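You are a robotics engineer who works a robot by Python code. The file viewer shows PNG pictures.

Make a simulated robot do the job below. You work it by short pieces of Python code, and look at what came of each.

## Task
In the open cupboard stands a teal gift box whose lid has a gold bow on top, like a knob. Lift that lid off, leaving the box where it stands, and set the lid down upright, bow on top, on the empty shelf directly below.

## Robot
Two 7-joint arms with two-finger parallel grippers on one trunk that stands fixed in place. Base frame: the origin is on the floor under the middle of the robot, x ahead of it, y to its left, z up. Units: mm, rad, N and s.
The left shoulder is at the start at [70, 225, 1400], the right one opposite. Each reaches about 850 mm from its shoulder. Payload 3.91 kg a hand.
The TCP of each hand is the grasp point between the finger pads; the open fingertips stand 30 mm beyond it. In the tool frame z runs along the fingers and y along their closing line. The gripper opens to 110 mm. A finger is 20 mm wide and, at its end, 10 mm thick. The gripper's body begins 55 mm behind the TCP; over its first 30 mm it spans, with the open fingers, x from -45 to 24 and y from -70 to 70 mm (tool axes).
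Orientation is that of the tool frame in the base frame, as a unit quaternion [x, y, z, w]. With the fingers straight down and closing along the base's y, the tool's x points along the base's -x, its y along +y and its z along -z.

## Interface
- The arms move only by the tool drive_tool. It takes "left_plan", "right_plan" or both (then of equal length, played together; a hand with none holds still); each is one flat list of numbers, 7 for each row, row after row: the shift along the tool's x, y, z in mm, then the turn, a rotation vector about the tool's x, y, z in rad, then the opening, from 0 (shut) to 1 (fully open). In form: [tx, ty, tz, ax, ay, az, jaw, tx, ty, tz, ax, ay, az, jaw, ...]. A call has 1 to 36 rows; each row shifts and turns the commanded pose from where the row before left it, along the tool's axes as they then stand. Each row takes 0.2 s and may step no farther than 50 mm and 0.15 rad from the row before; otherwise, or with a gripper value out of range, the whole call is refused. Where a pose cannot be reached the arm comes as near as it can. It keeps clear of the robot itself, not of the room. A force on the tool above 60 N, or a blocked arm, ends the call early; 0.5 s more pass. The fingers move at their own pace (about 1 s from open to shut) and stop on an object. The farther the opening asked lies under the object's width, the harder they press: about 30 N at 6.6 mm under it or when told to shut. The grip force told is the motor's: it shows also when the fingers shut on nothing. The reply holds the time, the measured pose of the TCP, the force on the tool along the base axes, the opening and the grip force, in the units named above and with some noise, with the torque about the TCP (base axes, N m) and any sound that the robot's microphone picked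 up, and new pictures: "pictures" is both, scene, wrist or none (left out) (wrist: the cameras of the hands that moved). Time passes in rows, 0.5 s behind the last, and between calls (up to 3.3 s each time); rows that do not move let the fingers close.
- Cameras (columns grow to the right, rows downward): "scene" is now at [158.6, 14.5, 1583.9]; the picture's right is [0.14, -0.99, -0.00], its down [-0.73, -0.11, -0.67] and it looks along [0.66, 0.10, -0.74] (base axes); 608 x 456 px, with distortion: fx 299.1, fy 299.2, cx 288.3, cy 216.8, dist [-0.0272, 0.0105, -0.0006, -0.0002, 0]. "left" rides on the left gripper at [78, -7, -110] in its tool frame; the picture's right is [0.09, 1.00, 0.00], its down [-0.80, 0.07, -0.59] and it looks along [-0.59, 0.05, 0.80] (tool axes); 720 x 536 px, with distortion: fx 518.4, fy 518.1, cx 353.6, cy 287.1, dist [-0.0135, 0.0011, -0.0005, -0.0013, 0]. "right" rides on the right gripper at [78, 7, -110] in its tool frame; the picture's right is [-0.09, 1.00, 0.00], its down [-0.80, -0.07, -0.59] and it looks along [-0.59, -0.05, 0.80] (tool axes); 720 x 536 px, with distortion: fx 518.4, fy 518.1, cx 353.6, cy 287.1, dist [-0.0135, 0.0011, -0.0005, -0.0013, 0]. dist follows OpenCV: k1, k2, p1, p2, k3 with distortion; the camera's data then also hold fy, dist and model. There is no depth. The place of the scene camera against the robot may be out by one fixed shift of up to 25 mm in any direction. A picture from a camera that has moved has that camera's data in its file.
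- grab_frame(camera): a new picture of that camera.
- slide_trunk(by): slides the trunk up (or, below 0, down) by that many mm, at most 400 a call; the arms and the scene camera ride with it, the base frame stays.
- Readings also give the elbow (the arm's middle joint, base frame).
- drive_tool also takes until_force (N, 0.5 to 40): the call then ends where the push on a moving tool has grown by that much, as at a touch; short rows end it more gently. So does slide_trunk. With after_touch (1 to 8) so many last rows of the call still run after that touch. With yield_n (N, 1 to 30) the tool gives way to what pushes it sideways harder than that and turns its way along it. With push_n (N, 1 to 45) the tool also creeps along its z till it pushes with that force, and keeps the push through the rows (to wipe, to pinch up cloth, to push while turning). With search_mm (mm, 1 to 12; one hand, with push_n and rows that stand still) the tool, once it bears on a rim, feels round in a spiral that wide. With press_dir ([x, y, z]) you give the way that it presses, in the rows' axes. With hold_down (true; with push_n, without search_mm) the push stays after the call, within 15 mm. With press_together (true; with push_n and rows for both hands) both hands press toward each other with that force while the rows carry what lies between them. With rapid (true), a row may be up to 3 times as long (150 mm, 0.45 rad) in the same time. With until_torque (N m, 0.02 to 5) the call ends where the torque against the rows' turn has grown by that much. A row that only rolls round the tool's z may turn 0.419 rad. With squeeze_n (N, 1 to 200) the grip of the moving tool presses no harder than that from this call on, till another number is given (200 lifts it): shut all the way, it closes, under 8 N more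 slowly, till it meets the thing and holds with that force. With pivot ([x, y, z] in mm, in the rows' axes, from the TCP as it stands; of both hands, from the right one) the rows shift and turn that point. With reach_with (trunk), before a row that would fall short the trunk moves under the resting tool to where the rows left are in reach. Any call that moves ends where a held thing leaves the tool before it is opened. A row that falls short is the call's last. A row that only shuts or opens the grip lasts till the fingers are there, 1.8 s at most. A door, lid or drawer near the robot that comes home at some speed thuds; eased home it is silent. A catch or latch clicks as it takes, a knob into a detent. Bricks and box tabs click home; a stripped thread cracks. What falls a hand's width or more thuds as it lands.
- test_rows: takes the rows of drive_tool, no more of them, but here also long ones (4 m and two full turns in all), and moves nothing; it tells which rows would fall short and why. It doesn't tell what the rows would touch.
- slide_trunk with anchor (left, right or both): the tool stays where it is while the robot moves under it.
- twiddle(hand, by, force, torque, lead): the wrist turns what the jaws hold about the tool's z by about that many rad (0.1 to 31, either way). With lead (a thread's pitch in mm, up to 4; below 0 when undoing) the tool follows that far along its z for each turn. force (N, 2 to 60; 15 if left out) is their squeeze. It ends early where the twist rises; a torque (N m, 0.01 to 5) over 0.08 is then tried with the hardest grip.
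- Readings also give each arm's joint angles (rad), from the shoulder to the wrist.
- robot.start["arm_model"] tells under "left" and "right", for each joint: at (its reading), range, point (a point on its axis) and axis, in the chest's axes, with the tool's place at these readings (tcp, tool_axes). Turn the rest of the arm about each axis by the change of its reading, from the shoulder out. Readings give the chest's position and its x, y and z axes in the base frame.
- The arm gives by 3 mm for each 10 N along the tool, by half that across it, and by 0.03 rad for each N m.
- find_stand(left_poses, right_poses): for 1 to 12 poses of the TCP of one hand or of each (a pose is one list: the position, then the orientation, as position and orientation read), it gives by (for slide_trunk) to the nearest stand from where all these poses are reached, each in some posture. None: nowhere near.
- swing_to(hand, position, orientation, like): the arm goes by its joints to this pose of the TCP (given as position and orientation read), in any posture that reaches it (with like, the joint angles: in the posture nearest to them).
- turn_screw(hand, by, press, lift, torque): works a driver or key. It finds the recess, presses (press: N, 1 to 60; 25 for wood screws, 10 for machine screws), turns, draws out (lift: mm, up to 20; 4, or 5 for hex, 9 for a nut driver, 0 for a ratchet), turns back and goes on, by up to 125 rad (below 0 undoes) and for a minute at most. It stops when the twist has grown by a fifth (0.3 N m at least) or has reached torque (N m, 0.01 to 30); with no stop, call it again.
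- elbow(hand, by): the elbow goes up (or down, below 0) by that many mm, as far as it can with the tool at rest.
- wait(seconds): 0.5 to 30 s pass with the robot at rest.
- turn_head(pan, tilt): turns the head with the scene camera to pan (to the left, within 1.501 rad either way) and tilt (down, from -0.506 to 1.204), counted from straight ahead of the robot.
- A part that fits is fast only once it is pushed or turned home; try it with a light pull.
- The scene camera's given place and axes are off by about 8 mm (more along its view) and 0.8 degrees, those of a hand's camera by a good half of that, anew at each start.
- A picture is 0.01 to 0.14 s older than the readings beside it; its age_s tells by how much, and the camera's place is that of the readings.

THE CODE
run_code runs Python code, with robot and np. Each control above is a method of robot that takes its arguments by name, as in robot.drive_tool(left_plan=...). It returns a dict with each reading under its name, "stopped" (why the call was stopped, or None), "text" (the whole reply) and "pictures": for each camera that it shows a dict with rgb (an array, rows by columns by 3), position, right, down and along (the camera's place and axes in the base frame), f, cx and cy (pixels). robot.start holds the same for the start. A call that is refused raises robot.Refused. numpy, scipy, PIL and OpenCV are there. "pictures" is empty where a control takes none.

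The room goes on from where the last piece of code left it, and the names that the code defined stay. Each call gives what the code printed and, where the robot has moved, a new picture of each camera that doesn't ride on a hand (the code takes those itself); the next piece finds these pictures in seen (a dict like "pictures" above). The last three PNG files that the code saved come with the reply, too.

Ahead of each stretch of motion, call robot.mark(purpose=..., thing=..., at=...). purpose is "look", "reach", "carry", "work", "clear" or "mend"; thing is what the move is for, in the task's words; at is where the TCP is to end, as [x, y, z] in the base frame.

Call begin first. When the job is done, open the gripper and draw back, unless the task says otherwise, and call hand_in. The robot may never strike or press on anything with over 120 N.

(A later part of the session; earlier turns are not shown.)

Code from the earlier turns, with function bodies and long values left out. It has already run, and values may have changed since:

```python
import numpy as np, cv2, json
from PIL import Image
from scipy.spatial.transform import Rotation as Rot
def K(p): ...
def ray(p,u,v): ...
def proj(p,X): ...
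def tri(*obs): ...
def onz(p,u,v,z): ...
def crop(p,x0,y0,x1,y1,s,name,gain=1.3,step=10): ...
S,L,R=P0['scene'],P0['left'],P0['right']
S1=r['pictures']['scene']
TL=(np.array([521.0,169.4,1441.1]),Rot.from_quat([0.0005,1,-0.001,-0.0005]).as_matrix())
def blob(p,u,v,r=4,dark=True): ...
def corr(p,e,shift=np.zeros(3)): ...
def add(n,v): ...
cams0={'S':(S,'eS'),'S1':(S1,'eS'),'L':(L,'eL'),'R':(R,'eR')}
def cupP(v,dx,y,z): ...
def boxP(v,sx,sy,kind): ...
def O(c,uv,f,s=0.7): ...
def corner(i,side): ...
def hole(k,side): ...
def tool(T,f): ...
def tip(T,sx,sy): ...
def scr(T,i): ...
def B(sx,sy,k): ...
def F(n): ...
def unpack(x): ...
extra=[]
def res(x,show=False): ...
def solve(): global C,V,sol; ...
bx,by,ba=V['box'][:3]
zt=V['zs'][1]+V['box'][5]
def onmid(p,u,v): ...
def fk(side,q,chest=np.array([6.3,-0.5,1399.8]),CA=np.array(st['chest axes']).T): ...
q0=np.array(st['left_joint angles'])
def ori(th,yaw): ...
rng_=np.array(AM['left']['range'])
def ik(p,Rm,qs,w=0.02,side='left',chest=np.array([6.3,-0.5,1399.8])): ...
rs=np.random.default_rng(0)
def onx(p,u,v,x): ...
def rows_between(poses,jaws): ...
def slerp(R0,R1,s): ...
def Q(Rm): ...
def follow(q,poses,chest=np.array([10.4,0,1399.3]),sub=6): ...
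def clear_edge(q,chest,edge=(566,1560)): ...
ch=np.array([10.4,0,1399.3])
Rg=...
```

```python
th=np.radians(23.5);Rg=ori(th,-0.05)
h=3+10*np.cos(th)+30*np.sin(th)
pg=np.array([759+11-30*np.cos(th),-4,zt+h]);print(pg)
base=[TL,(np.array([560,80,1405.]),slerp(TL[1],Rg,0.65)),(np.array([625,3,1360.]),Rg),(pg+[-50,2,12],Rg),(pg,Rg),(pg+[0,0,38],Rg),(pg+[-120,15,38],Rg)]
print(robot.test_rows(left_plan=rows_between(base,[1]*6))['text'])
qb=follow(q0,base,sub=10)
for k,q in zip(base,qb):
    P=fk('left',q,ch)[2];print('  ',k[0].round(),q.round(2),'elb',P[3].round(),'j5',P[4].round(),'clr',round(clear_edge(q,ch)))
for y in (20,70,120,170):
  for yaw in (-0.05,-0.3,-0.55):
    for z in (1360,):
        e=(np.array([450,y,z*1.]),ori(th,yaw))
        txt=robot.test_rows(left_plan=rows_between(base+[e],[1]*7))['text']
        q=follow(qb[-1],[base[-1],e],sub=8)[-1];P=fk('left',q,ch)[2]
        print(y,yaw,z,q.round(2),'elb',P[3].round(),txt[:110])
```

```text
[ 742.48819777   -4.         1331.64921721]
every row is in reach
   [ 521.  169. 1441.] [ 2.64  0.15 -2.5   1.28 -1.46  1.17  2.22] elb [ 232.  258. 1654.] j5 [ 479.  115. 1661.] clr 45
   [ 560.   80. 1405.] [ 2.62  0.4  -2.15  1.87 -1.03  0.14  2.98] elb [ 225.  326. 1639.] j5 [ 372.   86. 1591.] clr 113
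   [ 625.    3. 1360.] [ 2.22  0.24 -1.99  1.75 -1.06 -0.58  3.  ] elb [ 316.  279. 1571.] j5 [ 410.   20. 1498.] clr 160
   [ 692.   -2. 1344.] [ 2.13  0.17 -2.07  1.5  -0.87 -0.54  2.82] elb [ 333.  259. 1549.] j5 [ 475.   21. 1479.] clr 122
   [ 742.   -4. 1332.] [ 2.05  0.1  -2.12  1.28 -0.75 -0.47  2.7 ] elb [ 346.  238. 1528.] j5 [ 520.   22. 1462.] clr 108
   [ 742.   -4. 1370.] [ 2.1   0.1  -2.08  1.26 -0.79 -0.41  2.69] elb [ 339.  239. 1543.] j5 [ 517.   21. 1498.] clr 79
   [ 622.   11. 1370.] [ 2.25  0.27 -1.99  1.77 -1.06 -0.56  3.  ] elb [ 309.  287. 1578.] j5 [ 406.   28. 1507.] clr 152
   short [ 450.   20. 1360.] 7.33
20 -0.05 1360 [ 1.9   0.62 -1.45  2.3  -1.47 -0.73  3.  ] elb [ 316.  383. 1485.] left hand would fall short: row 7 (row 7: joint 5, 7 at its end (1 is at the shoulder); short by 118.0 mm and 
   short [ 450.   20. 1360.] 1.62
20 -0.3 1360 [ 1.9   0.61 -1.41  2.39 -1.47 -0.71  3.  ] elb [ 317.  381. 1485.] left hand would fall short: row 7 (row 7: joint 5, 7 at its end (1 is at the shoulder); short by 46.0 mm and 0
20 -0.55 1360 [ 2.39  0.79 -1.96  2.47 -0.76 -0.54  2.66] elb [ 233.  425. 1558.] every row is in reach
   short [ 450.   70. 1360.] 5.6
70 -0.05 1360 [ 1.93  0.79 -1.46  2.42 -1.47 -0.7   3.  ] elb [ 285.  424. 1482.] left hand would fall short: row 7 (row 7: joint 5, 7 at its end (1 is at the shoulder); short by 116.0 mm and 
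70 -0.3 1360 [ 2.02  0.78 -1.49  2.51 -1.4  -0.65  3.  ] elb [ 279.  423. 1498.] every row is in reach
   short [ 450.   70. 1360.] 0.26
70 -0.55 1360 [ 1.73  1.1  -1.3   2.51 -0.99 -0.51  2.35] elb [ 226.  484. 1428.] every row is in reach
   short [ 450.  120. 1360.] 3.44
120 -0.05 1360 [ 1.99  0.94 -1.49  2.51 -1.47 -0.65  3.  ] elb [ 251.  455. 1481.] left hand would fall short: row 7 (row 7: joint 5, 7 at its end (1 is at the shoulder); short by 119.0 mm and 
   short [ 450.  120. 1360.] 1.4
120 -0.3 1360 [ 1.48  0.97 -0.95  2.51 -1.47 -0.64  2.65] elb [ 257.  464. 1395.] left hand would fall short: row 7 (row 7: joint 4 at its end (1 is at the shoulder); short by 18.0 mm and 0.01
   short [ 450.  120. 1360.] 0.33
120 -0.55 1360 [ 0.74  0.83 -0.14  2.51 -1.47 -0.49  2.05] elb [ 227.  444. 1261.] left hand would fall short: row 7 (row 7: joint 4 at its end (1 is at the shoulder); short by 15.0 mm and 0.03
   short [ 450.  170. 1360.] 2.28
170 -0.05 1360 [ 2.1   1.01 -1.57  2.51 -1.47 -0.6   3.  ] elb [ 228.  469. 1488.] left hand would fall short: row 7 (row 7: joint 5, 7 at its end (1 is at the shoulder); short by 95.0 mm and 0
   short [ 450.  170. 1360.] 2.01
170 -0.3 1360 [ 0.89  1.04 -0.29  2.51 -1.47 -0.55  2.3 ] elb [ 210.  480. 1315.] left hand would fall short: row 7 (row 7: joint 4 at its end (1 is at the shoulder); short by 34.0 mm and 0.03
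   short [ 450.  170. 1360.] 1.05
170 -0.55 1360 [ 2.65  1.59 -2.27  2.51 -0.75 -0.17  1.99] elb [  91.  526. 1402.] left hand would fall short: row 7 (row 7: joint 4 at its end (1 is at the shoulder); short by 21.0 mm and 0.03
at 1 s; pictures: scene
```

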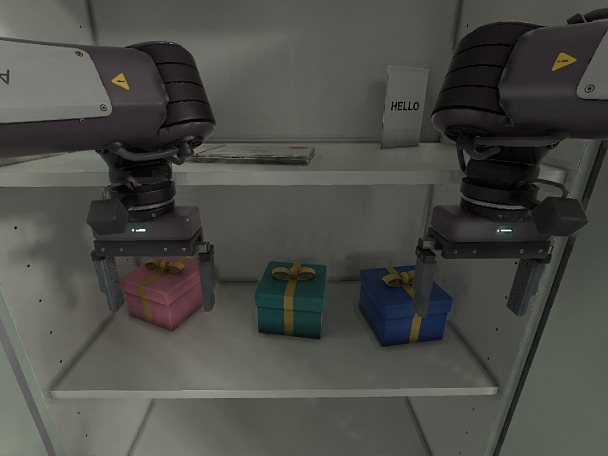

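```python
for z in (1290,1350):
 for y in (-50,-10,30):
  for yaw in (-0.25,-0.4,-0.55):
        la=ba+(yaw+0.05);ext=69*(abs(np.cos(la))+abs(np.sin(la)))
        x=566-22-ext-17*np.cos(yaw)
        e=(np.array([x,y,z*1.]),ori(th,yaw))
        txt=robot.test_rows(left_plan=rows_between(base+[e],[1]*7))['text']
        q=follow(qb[-1],[base[-1],e],sub=8)[-1];P=fk('left',q,ch)[2]
        print(round(x),y,z,yaw,q.round(2),'elb',P[3].round(),txt[:30],txt[42:120])
```

```text
short [ 439.  -50. 1290.] 4.41
439 -50 1290 -0.25 [ 1.61  0.36 -1.49  2.22 -1.47 -1.07  3.  ] elb [ 362.  312. 1413.] left hand would fall short: ro joint 5, 7 at its end (1 is at the shoulder); short by 118.0 mm and 0.105 rad;
   short [ 434.  -50. 1290.] 1.33
434 -50 1290 -0.4 [ 1.65  0.36 -1.49  2.29 -1.47 -1.02  3.  ] elb [ 361.  312. 1425.] left hand would fall short: ro joint 5, 7 at its end (1 is at the shoulder); short by 55.0 mm and 0.087 rad; 
433 -50 1290 -0.55 [ 2.22  0.36 -1.96  2.38 -0.85 -0.83  2.95] elb [ 308.  313. 1567.] every row is in reach 
   short [ 439.  -10. 1290.] 3.62
439 -10 1290 -0.25 [ 1.62  0.5  -1.48  2.34 -1.47 -1.05  3.  ] elb [ 347.  351. 1416.] left hand would fall short: ro joint 5, 7 at its end (1 is at the shoulder); short by 103.0 mm and 0.105 rad;
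   short [ 434.  -10. 1290.] 0.53
434 -10 1290 -0.4 [ 1.67  0.49 -1.48  2.4  -1.47 -1.    3.  ] elb [ 347.  350. 1427.] every row is in reach 
433 -10 1290 -0.55 [ 2.27  0.55 -2.07  2.47 -0.68 -0.83  2.75] elb [ 284.  367. 1562.] every row is in reach 
   short [ 439.   30. 1290.] 2.51
439 30 1290 -0.25 [ 1.64  0.63 -1.48  2.44 -1.47 -1.02  3.  ] elb [ 328.  387. 1420.] left hand would fall short: ro joint 5, 7 at its end (1 is at the shoulder); short by 92.0 mm and 0.087 rad; 
434 30 1290 -0.4 [ 2.05  0.63 -1.83  2.51 -1.13 -0.9   2.99] elb [ 303.  386. 1512.] every row is in reach 
   short [ 433.   30. 1290.] 0.36
433 30 1290 -0.55 [ 0.98  0.83 -0.88  2.51 -1.08 -0.92  2.07] elb [ 259.  436. 1290.] left hand would fall short: ro joint 4 at its end (1 is at the shoulder); short by 8.0 mm and 0.017 rad; anot
   short [ 439.  -50. 1350.] 5.03
439 -50 1350 -0.25 [ 1.84  0.38 -1.43  2.21 -1.47 -0.8   3.  ] elb [ 350.  319. 1477.] left hand would fall short: ro joint 5, 7 at its end (1 is at the shoulder); short by 111.0 mm and 0.105 rad;
   short [ 434.  -50. 1350.] 1.85
434 -50 1350 -0.4 [ 1.84  0.39 -1.4   2.29 -1.47 -0.79  3.  ] elb [ 349.  321. 1478.] left hand would fall short: ro joint 5, 7 at its end (1 is at the shoulder); short by 59.0 mm and 0.087 rad; 
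433 -50 1350 -0.55 [ 2.35  0.43 -1.84  2.38 -0.94 -0.62  3.  ] elb [ 279.  332. 1593.] every row is in reach 
   short [ 439.  -10. 1350.] 4.21
439 -10 1350 -0.25 [ 1.84  0.53 -1.42  2.33 -1.47 -0.78  3.  ] elb [ 333.  359. 1475.] left hand would fall short: ro joint 5, 7 at its end (1 is at the shoulder); short by 97.0 mm and 0.087 rad; 
   short [ 434.  -10. 1350.] 1.04
434 -10 1350 -0.4 [ 1.85  0.53 -1.39  2.4  -1.47 -0.75  3.  ] elb [ 333.  359. 1477.] left hand would fall short: ro joint 5, 7 at its end (1 is at the shoulder); short by 26.0 mm and 0.035 rad; 
433 -10 1350 -0.55 [ 2.37  0.61 -1.9   2.47 -0.86 -0.61  2.86] elb [ 257.  383. 1579.] every row is in reach 
   short [ 439.   30. 1350.] 3.08
439 30 1350 -0.25 [ 1.86  0.66 -1.41  2.44 -1.47 -0.74  3.  ] elb [ 312.  395. 1474.] left hand would fall short: ro joint 5, 7 at its end (1 is at the shoulder); short by 84.0 mm and 0.087 rad; 
434 30 1350 -0.4 [ 1.96  0.68 -1.47  2.5  -1.38 -0.69  3.  ] elb [ 302.  397. 1495.] every row is in reach 
433 30 1350 -0.55 [ 1.57  0.84 -1.14  2.51 -1.25 -0.67  2.53] elb [ 288.  437. 1408.] left hand would fall short: ro joint 4 at its end (1 is at the shoulder); short by 5.0 mm and 0.017 rad; anot
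at 1 s; pictures: scene
```

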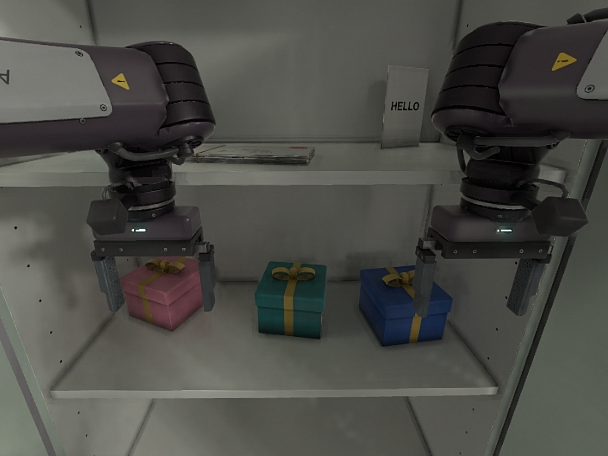

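```python
def bez(P,s):
    P=[np.array(p,float) for p in P]
    while len(P)>1: P=[a+(b-a)*s for a,b in zip(P[:-1],P[1:])]
    return P[0]
def ease(n,k=0.7):
    s=np.linspace(0,1,n+1);return (1-k)*s+k*(3*s**2-2*s**3)
def meas(r,side='left'): return np.array(r[side+'_position'],float),Rot.from_quat(r[side+'_orientation']).as_matrix()
def show(r):
    print('stopped',r['stopped']);print('\n'.join(l for l in r['text'].split('\n') if not l.startswith(('right_j','right_g','right_w','right_o','right_e','chest axes','head'))))
ppre=np.array([645,1,1353.])
poses=[(bez([TL[0],[512,95,1412],[565,5,1372],ppre],s),slerp(TL[1],Rg,s)) for s in ease(15)]
plan=rows_between(poses,[1]*15)
a=np.array(plan).reshape(-1,7);print(np.linalg.norm(a[:,:3],axis=1).max(),np.linalg.norm(a[:,3:6],axis=1).max())
for p,Rm in poses[:8]: print((p-Rm[:,2]*130).round(),(p-Rm[:,2]*190).round())
t=robot.test_rows(left_plan=plan)['text'];print(t)
if t.startswith('every'):
    robot.mark(purpose='reach',thing='gold bow on the lid of the teal gift box',at=[float(x) for x in ppre])
    r=robot.drive_tool(left_plan=plan,pictures='wrist');show(r);cmd=poses[-1]
    L1=r['pictures']['left'];T1=meas(r);r1=r
    Image.fromarray(L1['rgb'][::-1,::-1]).resize((1080,804),Image.LANCZOS).save('a.png')
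```

```text
22.795534843119658 0.10450531743527507
[ 521.  170. 1571.] [ 521.  170. 1631.]
[ 516.  163. 1568.] [ 514.  163. 1628.]
[ 509.  153. 1564.] [ 504.  153. 1624.]
[ 501.  140. 1557.] [ 492.  140. 1617.]
[ 493.  124. 1549.] [ 479.  125. 1607.]
[ 486.  107. 1538.] [ 467.  107. 1595.]
[ 481.   88. 1525.] [ 456.   89. 1579.]
[ 479.   70. 1510.] [ 448.   71. 1562.]
every row is in reach
stopped None
t: 5.3
left_position: [642.9, 2.1, 1352.8]
left_orientation: [0.022, 0.836, -0.011, 0.549]
left_contact_force: [0.7, 0.7, -0.2]
left_wrist_torque: [-0.02, -0.01, -0.03]
left_grip_width: 110.1
left_grasp_force: 0.0
left_joint angles: [2.157, 0.244, -1.97, 1.688, -1.031, -0.609, 2.92]
left_elbow: [319.7, 281.0, 1556.2]
right_position: [499.2, -215.5, 1447.1]
right_contact_force: [0.0, 0.9, -0.3]
left joints allow a turn about the tool's z of: [6.283, -3.665]
trunk travel left (down, up): [-895.0, 45.0]
chest position: [6.7, -1.0, 1399.3]
at 5 s; pictures: scene, a.png
```

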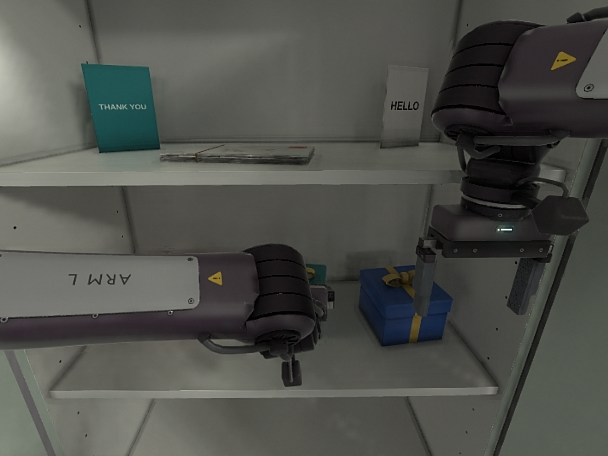

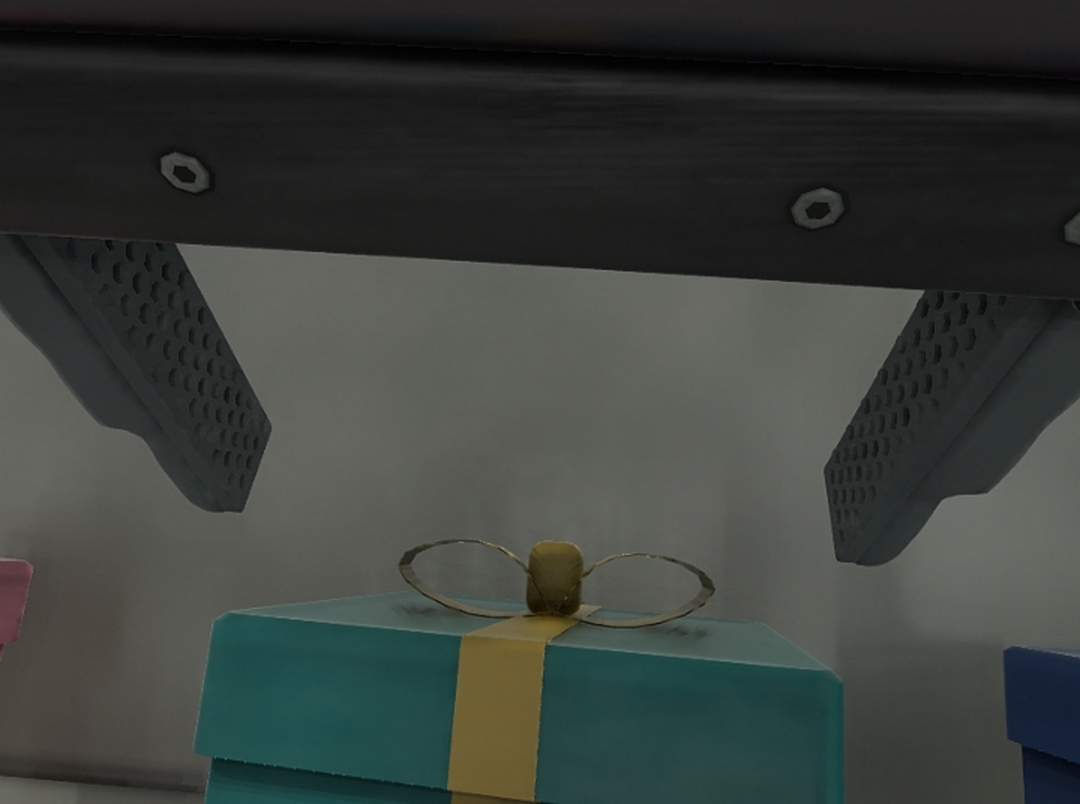

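```python
print({k:v for k,v in L1.items() if k!='rgb'})
crop(L1,230,90,470,200,5,'a.png',2.2)
crop(L1,140,0,380,140,5,'b.png',2.2)
crop(L1,400,0,640,160,5,'c.png',2.2)
```

```text
{'position': array([ 512. ,    1.9, 1322.5]), 'right': array([ 0.0124,  0.997 , -0.0764]), 'down': array([-0.223 ,  0.0772,  0.9718]), 'along': array([0.9748, 0.0049, 0.2233]), 'f': 518.4, 'cx': 353.6, 'cy': 287.1, 'fy': 518.1, 'dist': array([-0.0135,  0.0011, -0.0005, -0.0013,  0.    ]), 'model': 'radial', 'age_s': 0.038}
at 5 s; pictures: a.png, b.png, c.png
```

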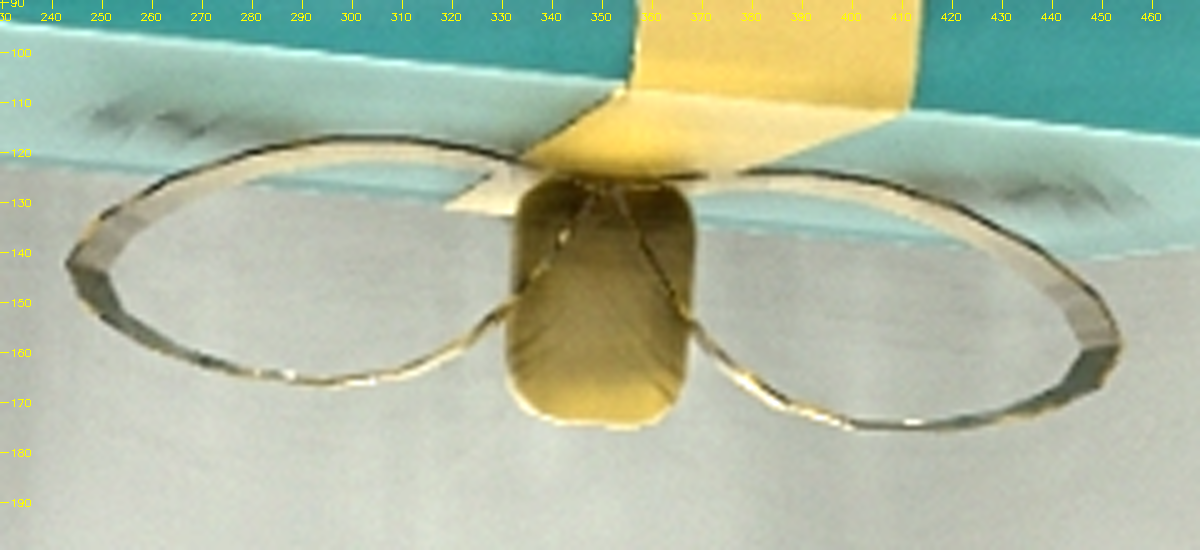

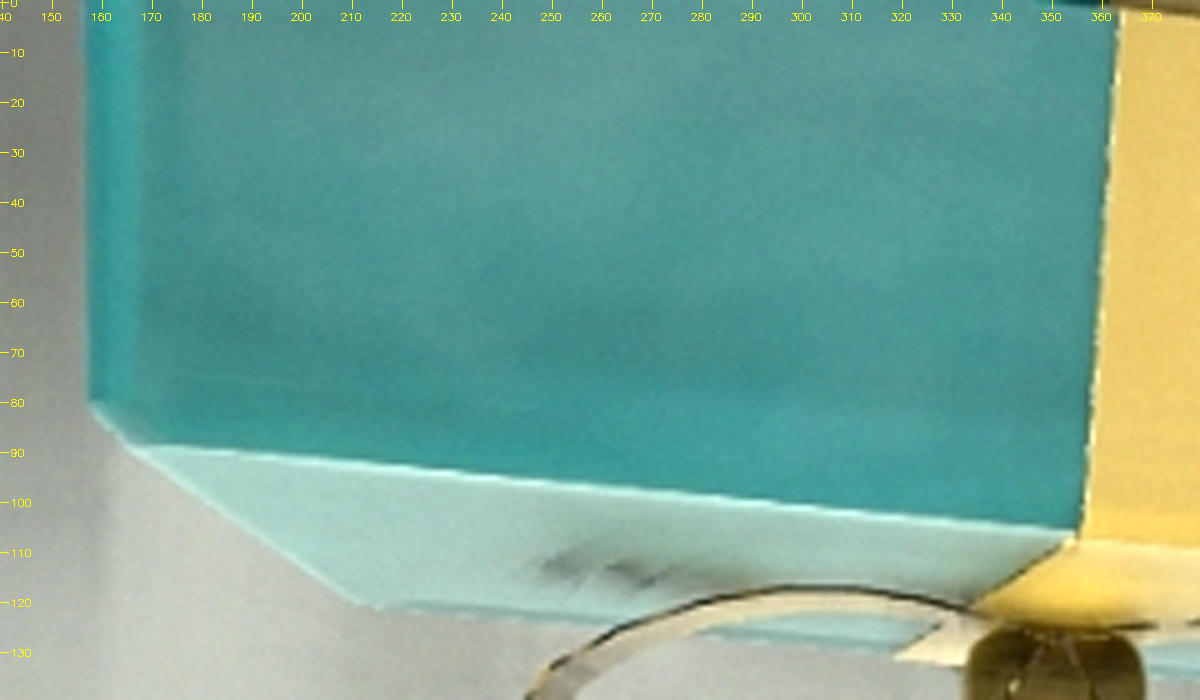

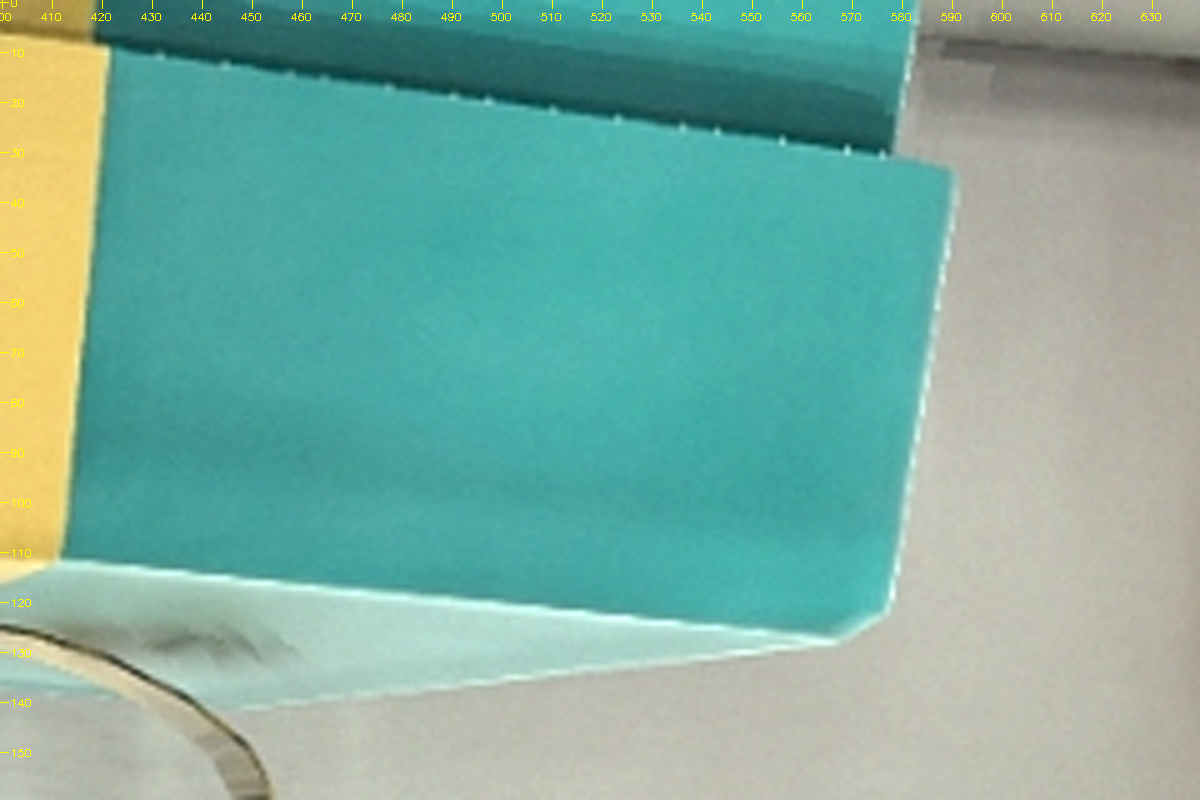

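```python
cams0['L1']=(L1,'eL')
O('L1',(158,88),B(-1,1*-1,'lt'),2.5);O('L1',(577,128),B(-1,1,'lt'),2.5);O('L1',(591.5,32.5),B(-1,1,'lb'),2)
O('L1',(208,120.5),B(1,-1,'lt'),2.5);O('L1',(449,142),B(1,1,'lt'),3)
add('bow',[0,0,25,47,13,-0.05]) # offset x,y, knot height, half span, end height, yaw
def knot(f): return lambda v:boxP(v,0,0,'lt')+[v['bow'][0],v['bow'][1],f*v['bow'][2]]
def lend(s): return lambda v:knot(0)(v)+[-s*v['bow'][3]*np.sin(v['bow'][5]),s*v['bow'][3]*np.cos(v['bow'][5]),v['bow'][4]]
O('L1',(350,150.3),knot(.5),1);O('L1',(348.5,174.5),knot(1),1.5);O('L1',(351.5,125.7),knot(0),1.5)
O('S1',(293.3,272.6),knot(.5),.7);O('S',(343.6,96.8),knot(.5),.7)
O('L1',(246.5,143),lend(-1),1.5);O('L1',(450.5,159),lend(1),1.5)
O('S1',(271.7,272.3),lend(1),1);O('S1',(314.8,273.3),lend(-1),1);O('S',(319.7,96.3),lend(1),1);O('S',(367.3,99.7),lend(-1),1)
extra.append(lambda v:v['bow'][:2]/1.0)
solve()
kc=knot(.5)(V);zt=V['zs'][1]+V['box'][5];print('knot',kc,'lid top',zt,'ends',lend(1)(V),lend(-1)(V))
print('cmd',cmd[0],'meas',T1[0],Rot.from_matrix(cmd[1].T@T1[1]).as_rotvec())
print('knot by uncorrected cam, on x=kc.x',onx(L1,350,150.3,kc[0]))
print('tips',[(T1[0]+T1[1]@np.array([sx*10,sy*55,30])).round(1) for sx in(1,-1) for sy in (1,-1)])
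```

```text
S1 [508.4 297.7] [-2.5 -0.4]
S1 [518.  262.5] [-2.1  0.2]
eS [ 0.011  0.004  0.005 -0.651 -5.994 -0.266] +- [0.002 0.001 0.001 5.465 1.641 1.083]
sh [11.005  7.465  4.855] +- [0.905 5.487 2.142]
eL [ 0.     0.002 -0.    -2.085  1.991  8.367] +- [0.002 0.001 0.002 0.216 0.618 0.744]
eR [-0.005 -0.001 -0.003  4.687  4.479  8.519] +- [0.002 0.002 0.003 0.249 0.619 0.785]
cup [ 566.303  409.101 -349.06     0.001] +- [1.106 1.394 1.187 0.001]
zs [1578.15  1208.846  838.511  470.012] +- [2.642 1.525 3.046 6.333]
depth [330.] +- [50.]
hole [  37.393 1233.891   63.909] +- [0.521 1.442 0.268]
scr [ 22.265 -63.082  25.104  45.726] +- [0.405 0.871 0.179 0.259]
tip [ 9.492 29.486] +- [0.216 0.861]
box [761.527  -5.215  -0.162 133.083 129.7    98.632] +- [1.778 0.439 0.006 5.075 1.27  1.627]
lid [134.915 137.895  31.061] +- [2.476 1.258 0.792]
pinkA [709.519 253.879] +- [1.874 1.078]
pinkB [761.997 371.609] +- [2.459 1.745]
blueA [ 662.601 -179.483] +- [1.682 0.841]
blueB [ 679.741 -307.078] +- [1.809 1.271]
bow [ 0.311  0.314 22.261 46.392 11.447 -0.044] +- [0.978 0.443 0.852 0.589 0.619 0.04 ]
cost 29.391323599162916 248
knot [ 761.83801104   -4.90101746 1318.608483  ] lid top 1307.478118879914 ends [ 763.87327557   41.44594341 1318.92485807] [ 759.80274652  -51.24797833 1318.92485807]
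cmd [ 645.    1. 1353.] meas [ 642.9    2.1 1352.8] [-0.00335851 -0.00135169  0.00482021]
knot by uncorrected cam, on x=kc.x [ 762.   -3. 1315.]
tips [array([ 669.1,   56. , 1332. ]), array([ 663.7,  -53.9, 1331.4]), array([ 677.1,   55.5, 1350.4]), array([ 671.7,  -54.4, 1349.7])]
at 5 s; pictures: none, as the robot has not moved
```

```python
hd=np.array([np.cos(-0.05),np.sin(-0.05),0])
pg=np.array([kc[0],kc[1],zt])+hd*(11-30*np.cos(th))+[0,0,3.5+10*np.cos(th)+30*np.sin(th)];print(pg)
T=meas(robot.grab_frame(camera='left')) if False else T1
poses=[(bez([T[0],T[0]*0.5+pg*0.5+[0,-1,2],pg],s),slerp(T[1],Rg,s)) for s in ease(9,0.9)]
plan=rows_between(poses,[1]*9)
print(robot.test_rows(left_plan=plan)['text'])
robot.mark(purpose='reach',thing='gold bow on the lid of the teal gift box',at=[float(x) for x in pg])
r=robot.drive_tool(left_plan=plan,pictures='wrist');show(r)
L2=r['pictures']['left'];T2=meas(r);r2=r
Image.fromarray(np.clip(L2['rgb'][::-1,::-1]*1.5,0,255).astype(np.uint8)).resize((1080,804),Image.LANCZOS).save('a.png')
print('predicted',proj(corr(L2,V['eL']),[kc,lend(1)(V),lend(-1)(V)]))
crop(L2,130,90,600,290,2,'b.png',2.0,20)
print('clear',clear_edge(np.array(r['left_joint angles']),np.array(r['chest position'])+[4,0,0]))
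```

```text
[ 745.34684426   -4.0757713  1332.11119169]
every row is in reach
stopped None
t: 7.5
left_position: [747.9, -5.6, 1331.8]
left_orientation: [0.023, 0.837, -0.016, 0.547]
left_contact_force: [0.0, 0.1, -0.1]
left_wrist_torque: [0.0, 0.01, -0.02]
left_grip_width: 110.1
left_grasp_force: 0.0
left_joint angles: [1.951, 0.162, -1.951, 1.257, -0.775, -0.552, 2.543]
left_elbow: [349.9, 256.4, 1504.8]
right_position: [499.2, -215.6, 1447.2]
right_contact_force: [0.4, 0.2, 0.0]
left joints allow a turn about the tool's z of: [6.109, -3.142]
trunk travel left (down, up): [-895.0, 45.0]
chest position: [6.3, -1.1, 1398.3]
predicted [[368.5681744  206.94620199]
 [539.47161661 222.17310148]
 [191.84863558 193.85689245]]
clear 102.66304339977864
at 7 s; pictures: scene, a.png, b.png
```

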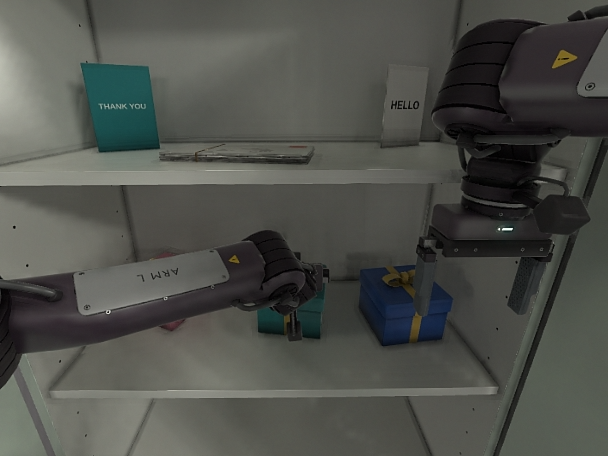

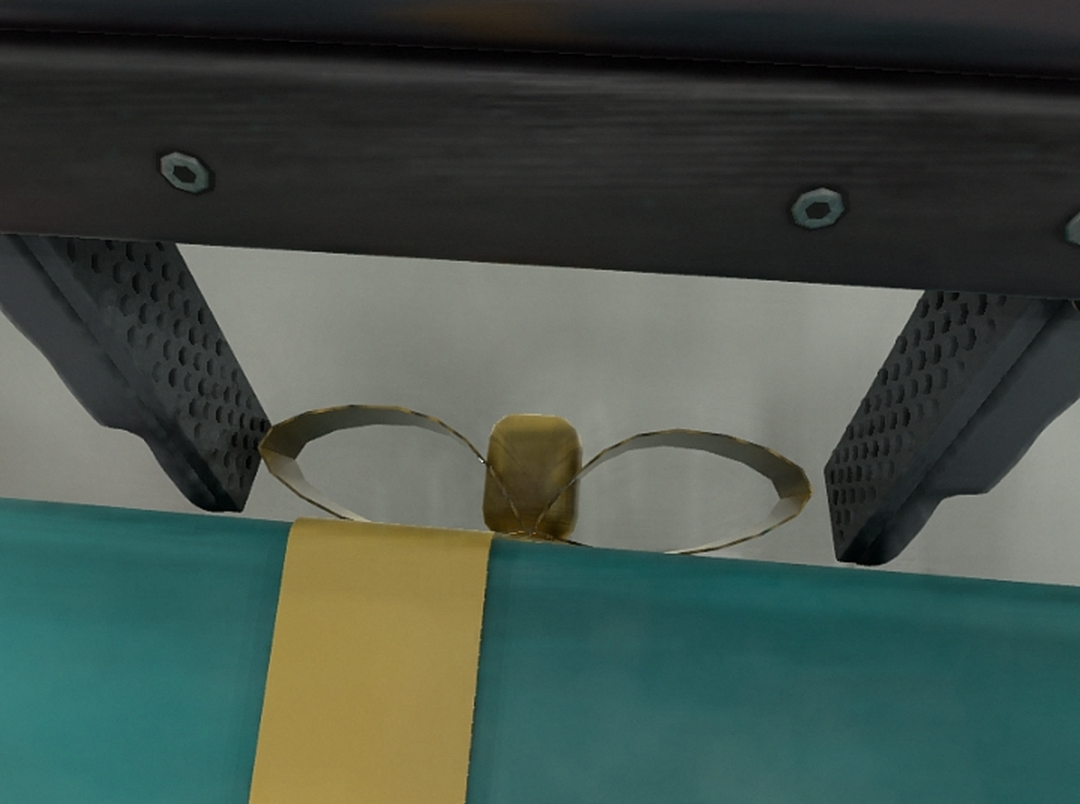

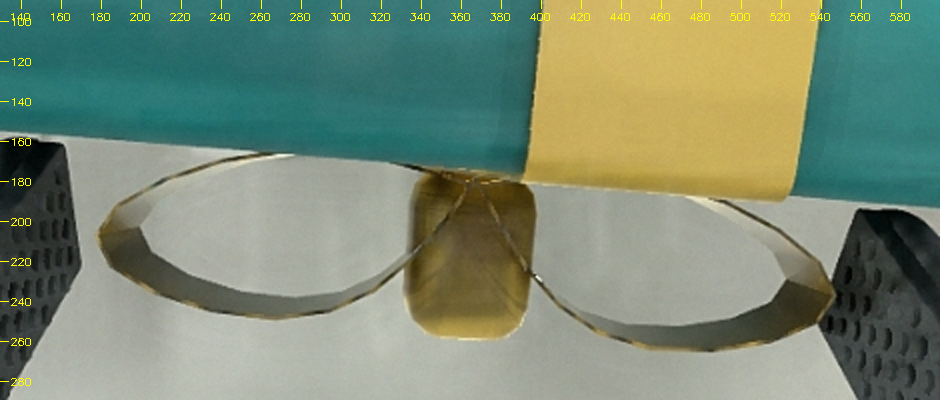

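```python
robot.mark(purpose='reach',thing='gold bow on the lid of the teal gift box',at=[float(x) for x in T2[0]])
r=robot.drive_tool(left_plan=[0,0,0,0,0,0,0],squeeze_n=15,pictures='wrist');show(r)
L3=r['pictures']['left'];T3=meas(r);r3=r
def up(p,name='a.png',g=1.5): Image.fromarray(np.clip(p['rgb'][::-1,::-1]*g,0,255).astype(np.uint8)).resize((1080,804),Image.LANCZOS).save(name)
up(L3)
```

```text
stopped None
t: 9.0
left_position: [747.6, -5.7, 1331.8]
left_orientation: [0.021, 0.836, -0.014, 0.549]
left_contact_force: [-0.4, -0.3, 0.5]
left_mean force: [-0.15, 0.05, 0.39]
left_wrist_torque: [0.0, 0.0, -0.01]
left_grip_width: 91.8
left_grasp_force: 13.8
left_joint angles: [1.948, 0.159, -1.95, 1.253, -0.778, -0.56, 2.546]
left_elbow: [351.0, 254.0, 1500.1]
right_position: [498.8, -215.4, 1447.3]
right_contact_force: [-0.4, 0.3, -0.1]
right_mean force: [-0.07, 0.14, -0.07]
left joints allow a turn about the tool's z of: [6.109, -3.142]
trunk travel left (down, up): [-895.0, 45.0]
chest position: [6.2, -0.0, 1399.4]
at 9 s; pictures: scene, a.png
```

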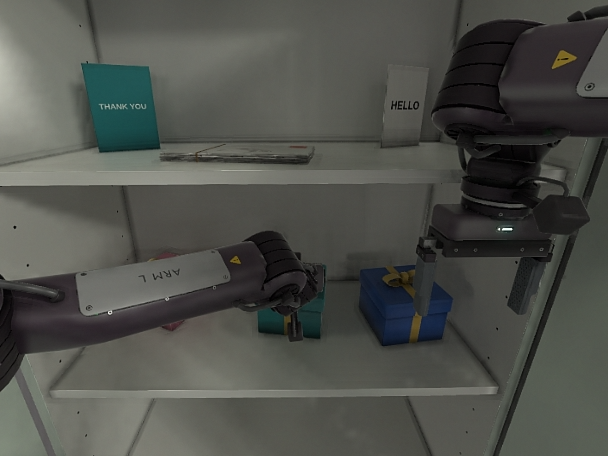

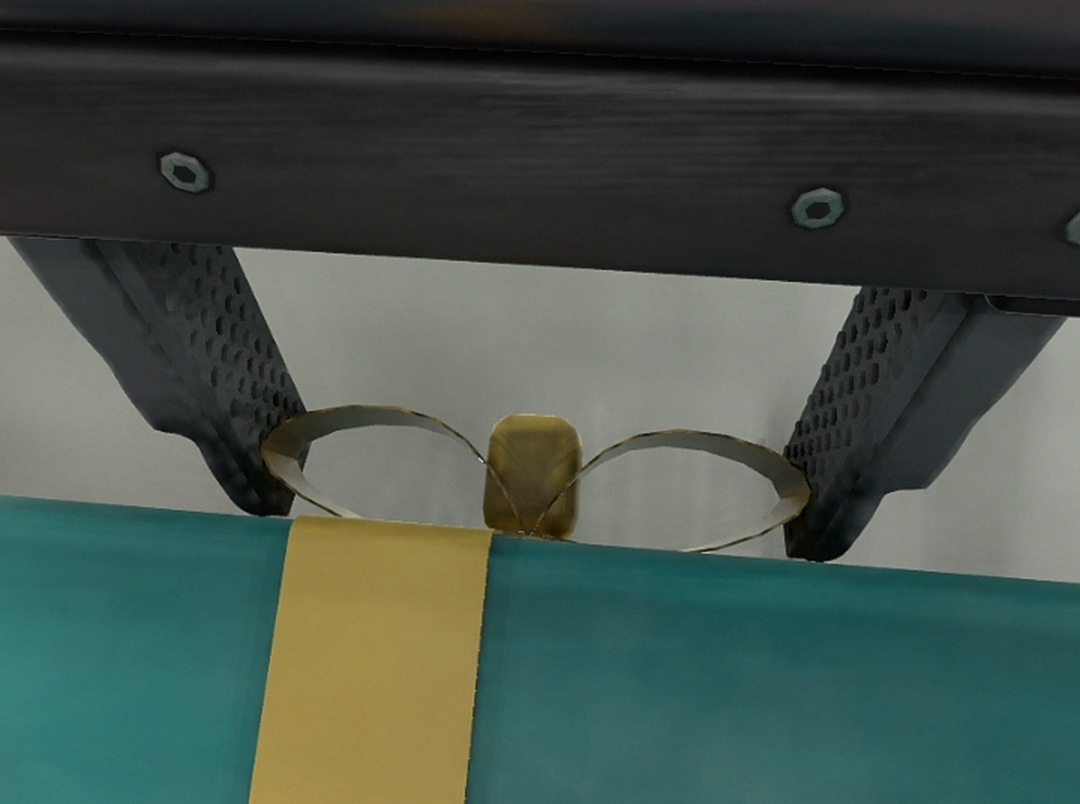

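```python
pl=T3[0]+[0,0,41]
poses=[(T3[0]+(pl-T3[0])*s,T3[1]) for s in ease(7,0.9)]
robot.mark(purpose='carry',thing='lid of the teal gift box',at=[float(x) for x in pl])
r=robot.drive_tool(left_plan=rows_between(poses,[0]*7),pictures='wrist');show(r)
L4=r['pictures']['left'];T4=meas(r);r4=r;up(L4)
print('clear',clear_edge(np.array(r['left_joint angles']),np.array(r['chest position'])+[4,0,0]))
S4=robot.grab_frame(camera='scene')['pictures']['scene'];crop(S4,240,230,345,350,8,'b.png',1.8)
R4=robot.grab_frame(camera='right')['pictures']['right'];up(R4,'c.png',1.2)
```

```text
stopped None
t: 10.6
left_position: [746.7, -5.0, 1371.9]
left_orientation: [0.02, 0.836, -0.015, 0.548]
left_contact_force: [-0.2, -0.2, -0.2]
left_wrist_torque: [-0.01, 0.07, -0.03]
left_grip_width: 91.8
left_grasp_force: 13.6
left_joint angles: [2.002, 0.157, -1.909, 1.229, -0.838, -0.506, 2.539]
left_elbow: [345.3, 255.2, 1521.0]
right_position: [499.1, -215.6, 1447.2]
right_contact_force: [0.9, 0.7, -0.7]
left joints allow a turn about the tool's z of: [6.109, -3.142]
trunk travel left (down, up): [-895.0, 45.0]
chest position: [6.4, -1.3, 1401.2]
clear 69.64099976991893
at 11 s; pictures: scene, a.png, b.png, c.png
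```

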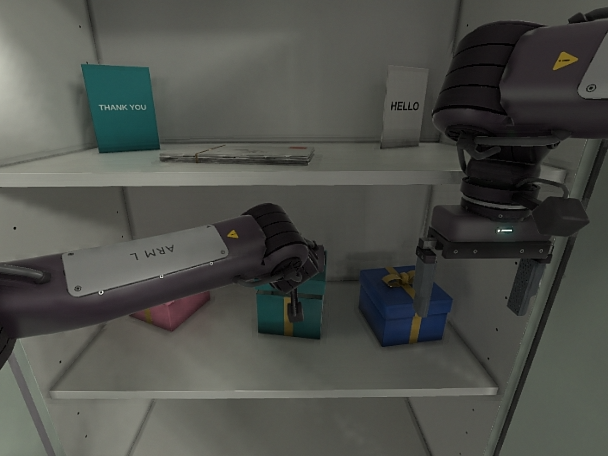

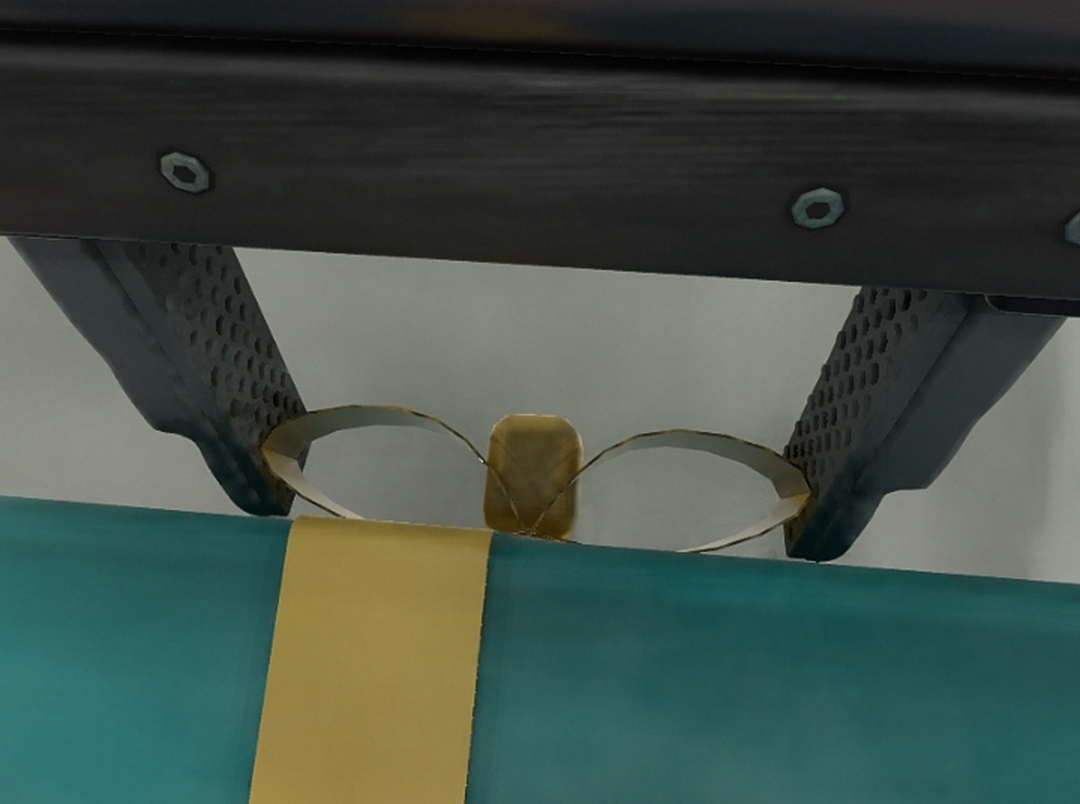

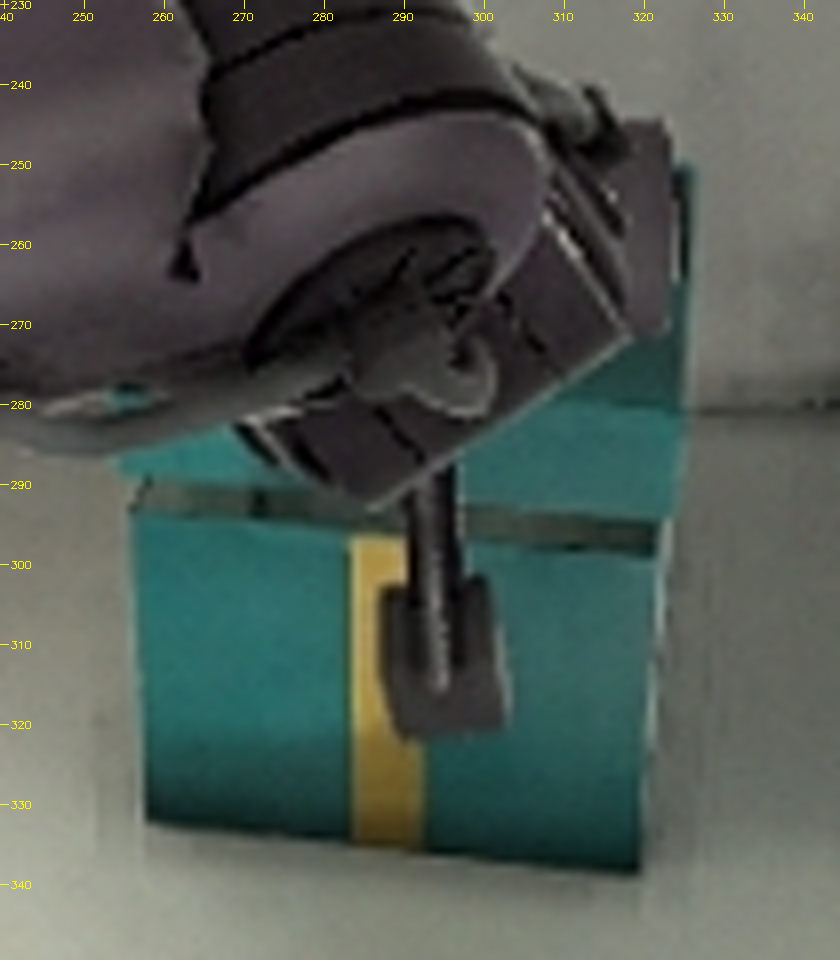

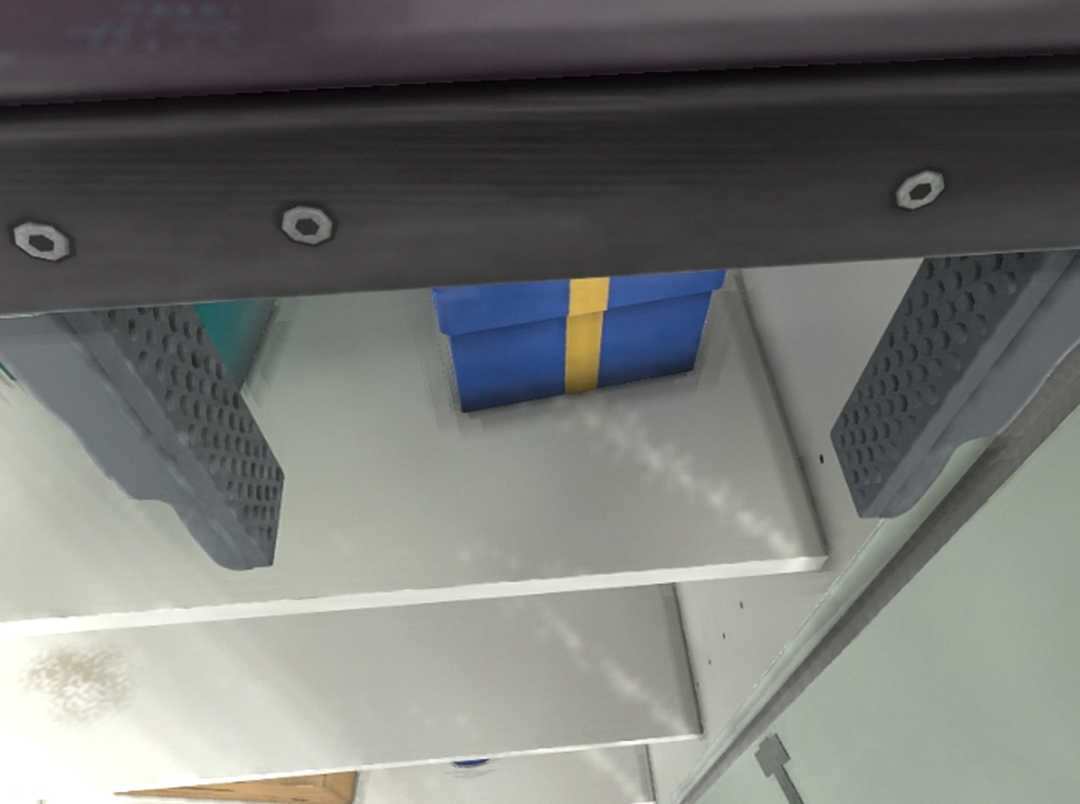

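```python
Rz=lambda a:Rot.from_rotvec([0,0,a]).as_matrix()
lid_off=T3[1].T@(np.array([V['box'][0],V['box'][1],zt])-T3[0]);lid_R=T3[1].T@Rz(V['box'][2])
def lid_corners(T): return np.array([T[0]+T[1]@(lid_off+lid_R@np.array([sx*69,sy*69,-31])) for sx in(1,-1) for sy in(1,-1)])
pout=np.array([430,-15,1322.]);dyaw=-0.48
n=18
poses=[]
for s in ease(n,0.8):
    p=bez([T4[0],[600,-3,1380],[470,-5,1395],pout],s)
    u=np.clip((s-0.15)/0.8,0,1)
    poses.append((p,Rz(dyaw*(3*u*u-2*u**3))@T4[1]))
for T in poses:
    c=lid_corners(T);print(T[0].round(),'lid max x',c[:,0].max().round(),'bottom',c[:,2].min().round())
plan=rows_between(poses,[0]*n)
t=robot.test_rows(left_plan=plan)['text'];print(t)
# the same arm path as it will be below, after the trunk has sunk by 380
pin=np.array([678,-3,894+380.])
poses_in=[]
for s in ease(8,0.8):
    u=np.clip(s/0.9,0,1)
    poses_in.append((bez([pout,[560,-8,1305],[670,-3,1300],pin],s),Rz(dyaw*(1-(3*u*u-2*u**3)))@T4[1]))
print(robot.test_rows(left_plan=plan+rows_between(poses_in,[0]*8))['text'])
qs=follow(np.array(r4['left_joint angles']),poses,sub=2)
print([round(clear_edge(q,ch)) for q in qs]);print([fk('left',q,ch)[2][3].round().tolist() for q in qs[-4:]])
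```

```text
[ 747.   -5. 1372.] lid max x 840.0 bottom 1316.0
[ 739.   -5. 1372.] lid max x 832.0 bottom 1317.0
[ 725.   -5. 1373.] lid max x 818.0 bottom 1318.0
[ 706.   -5. 1374.] lid max x 799.0 bottom 1319.0
[ 684.   -4. 1376.] lid max x 777.0 bottom 1320.0
[ 659.   -4. 1377.] lid max x 752.0 bottom 1321.0
[ 631.   -4. 1378.] lid max x 726.0 bottom 1323.0
[ 603.   -5. 1379.] lid max x 700.0 bottom 1323.0
[ 575.   -5. 1379.] lid max x 675.0 bottom 1323.0
[ 548.   -6. 1377.] lid max x 651.0 bottom 1322.0
[ 523.   -6. 1375.] lid max x 628.0 bottom 1319.0
[ 501.   -7. 1370.] lid max x 608.0 bottom 1315.0
[ 482.   -8. 1364.] lid max x 589.0 bottom 1309.0
[ 466.  -10. 1357.] lid max x 574.0 bottom 1301.0
[ 453.  -11. 1349.] lid max x 562.0 bottom 1293.0
[ 443.  -12. 1340.] lid max x 552.0 bottom 1284.0
[ 437.  -14. 1332.] lid max x 546.0 bottom 1277.0
[ 432.  -14. 1326.] lid max x 541.0 bottom 1270.0
[ 430.  -15. 1322.] lid max x 539.0 bottom 1266.0
every row is in reach
every row is in reach
[71, 75, 81, 92, 107, 126, 141, 153, 170, 189, 207, 225, 242, 258, 271, 276, 273, 270, 268]
[[291.0, 387.0, 1531.0], [294.0, 384.0, 1530.0], [298.0, 379.0, 1530.0], [300.0, 377.0, 1529.0]]
at 11 s; pictures: scene
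```

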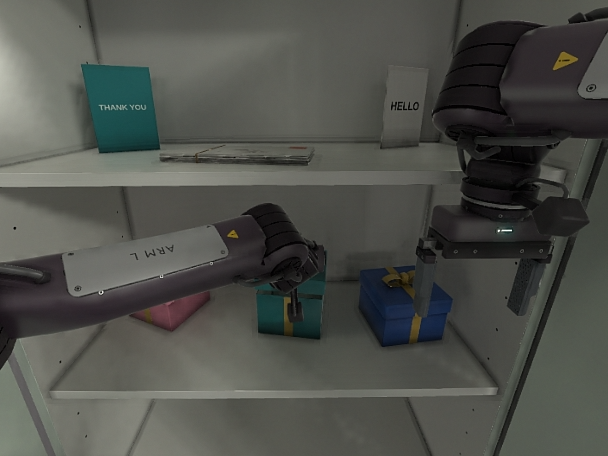

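```python
robot.mark(purpose='carry',thing='lid of the teal gift box',at=[float(x) for x in pout])
r=robot.drive_tool(left_plan=plan,pictures='wrist');show(r)
L5=r['pictures']['left'];T5=meas(r);r5=r;up(L5)
print(lid_corners(T5).round())
```

```text
stopped None
t: 14.6
left_position: [430.9, -13.7, 1323.2]
left_orientation: [0.22, 0.806, -0.146, 0.529]
left_contact_force: [0.6, -0.2, -0.3]
left_wrist_torque: [0.02, -0.02, 0.0]
left_grip_width: 91.8
left_grasp_force: 14.0
left_joint angles: [2.114, 0.607, -1.759, 2.466, -0.997, -0.759, 2.838]
left_elbow: [294.6, 378.1, 1531.7]
right_position: [498.9, -215.0, 1447.1]
right_contact_force: [-0.1, 0.5, 0.0]
left joints allow a turn about the tool's z of: [6.109, -0.175]
trunk travel left (down, up): [-895.0, 45.0]
chest position: [4.9, 0.1, 1401.3]
[[ 540.   -6. 1268.]
 [ 457. -116. 1268.]
 [ 430.   77. 1268.]
 [ 347.  -33. 1268.]]
at 15 s; pictures: scene, a.png
```

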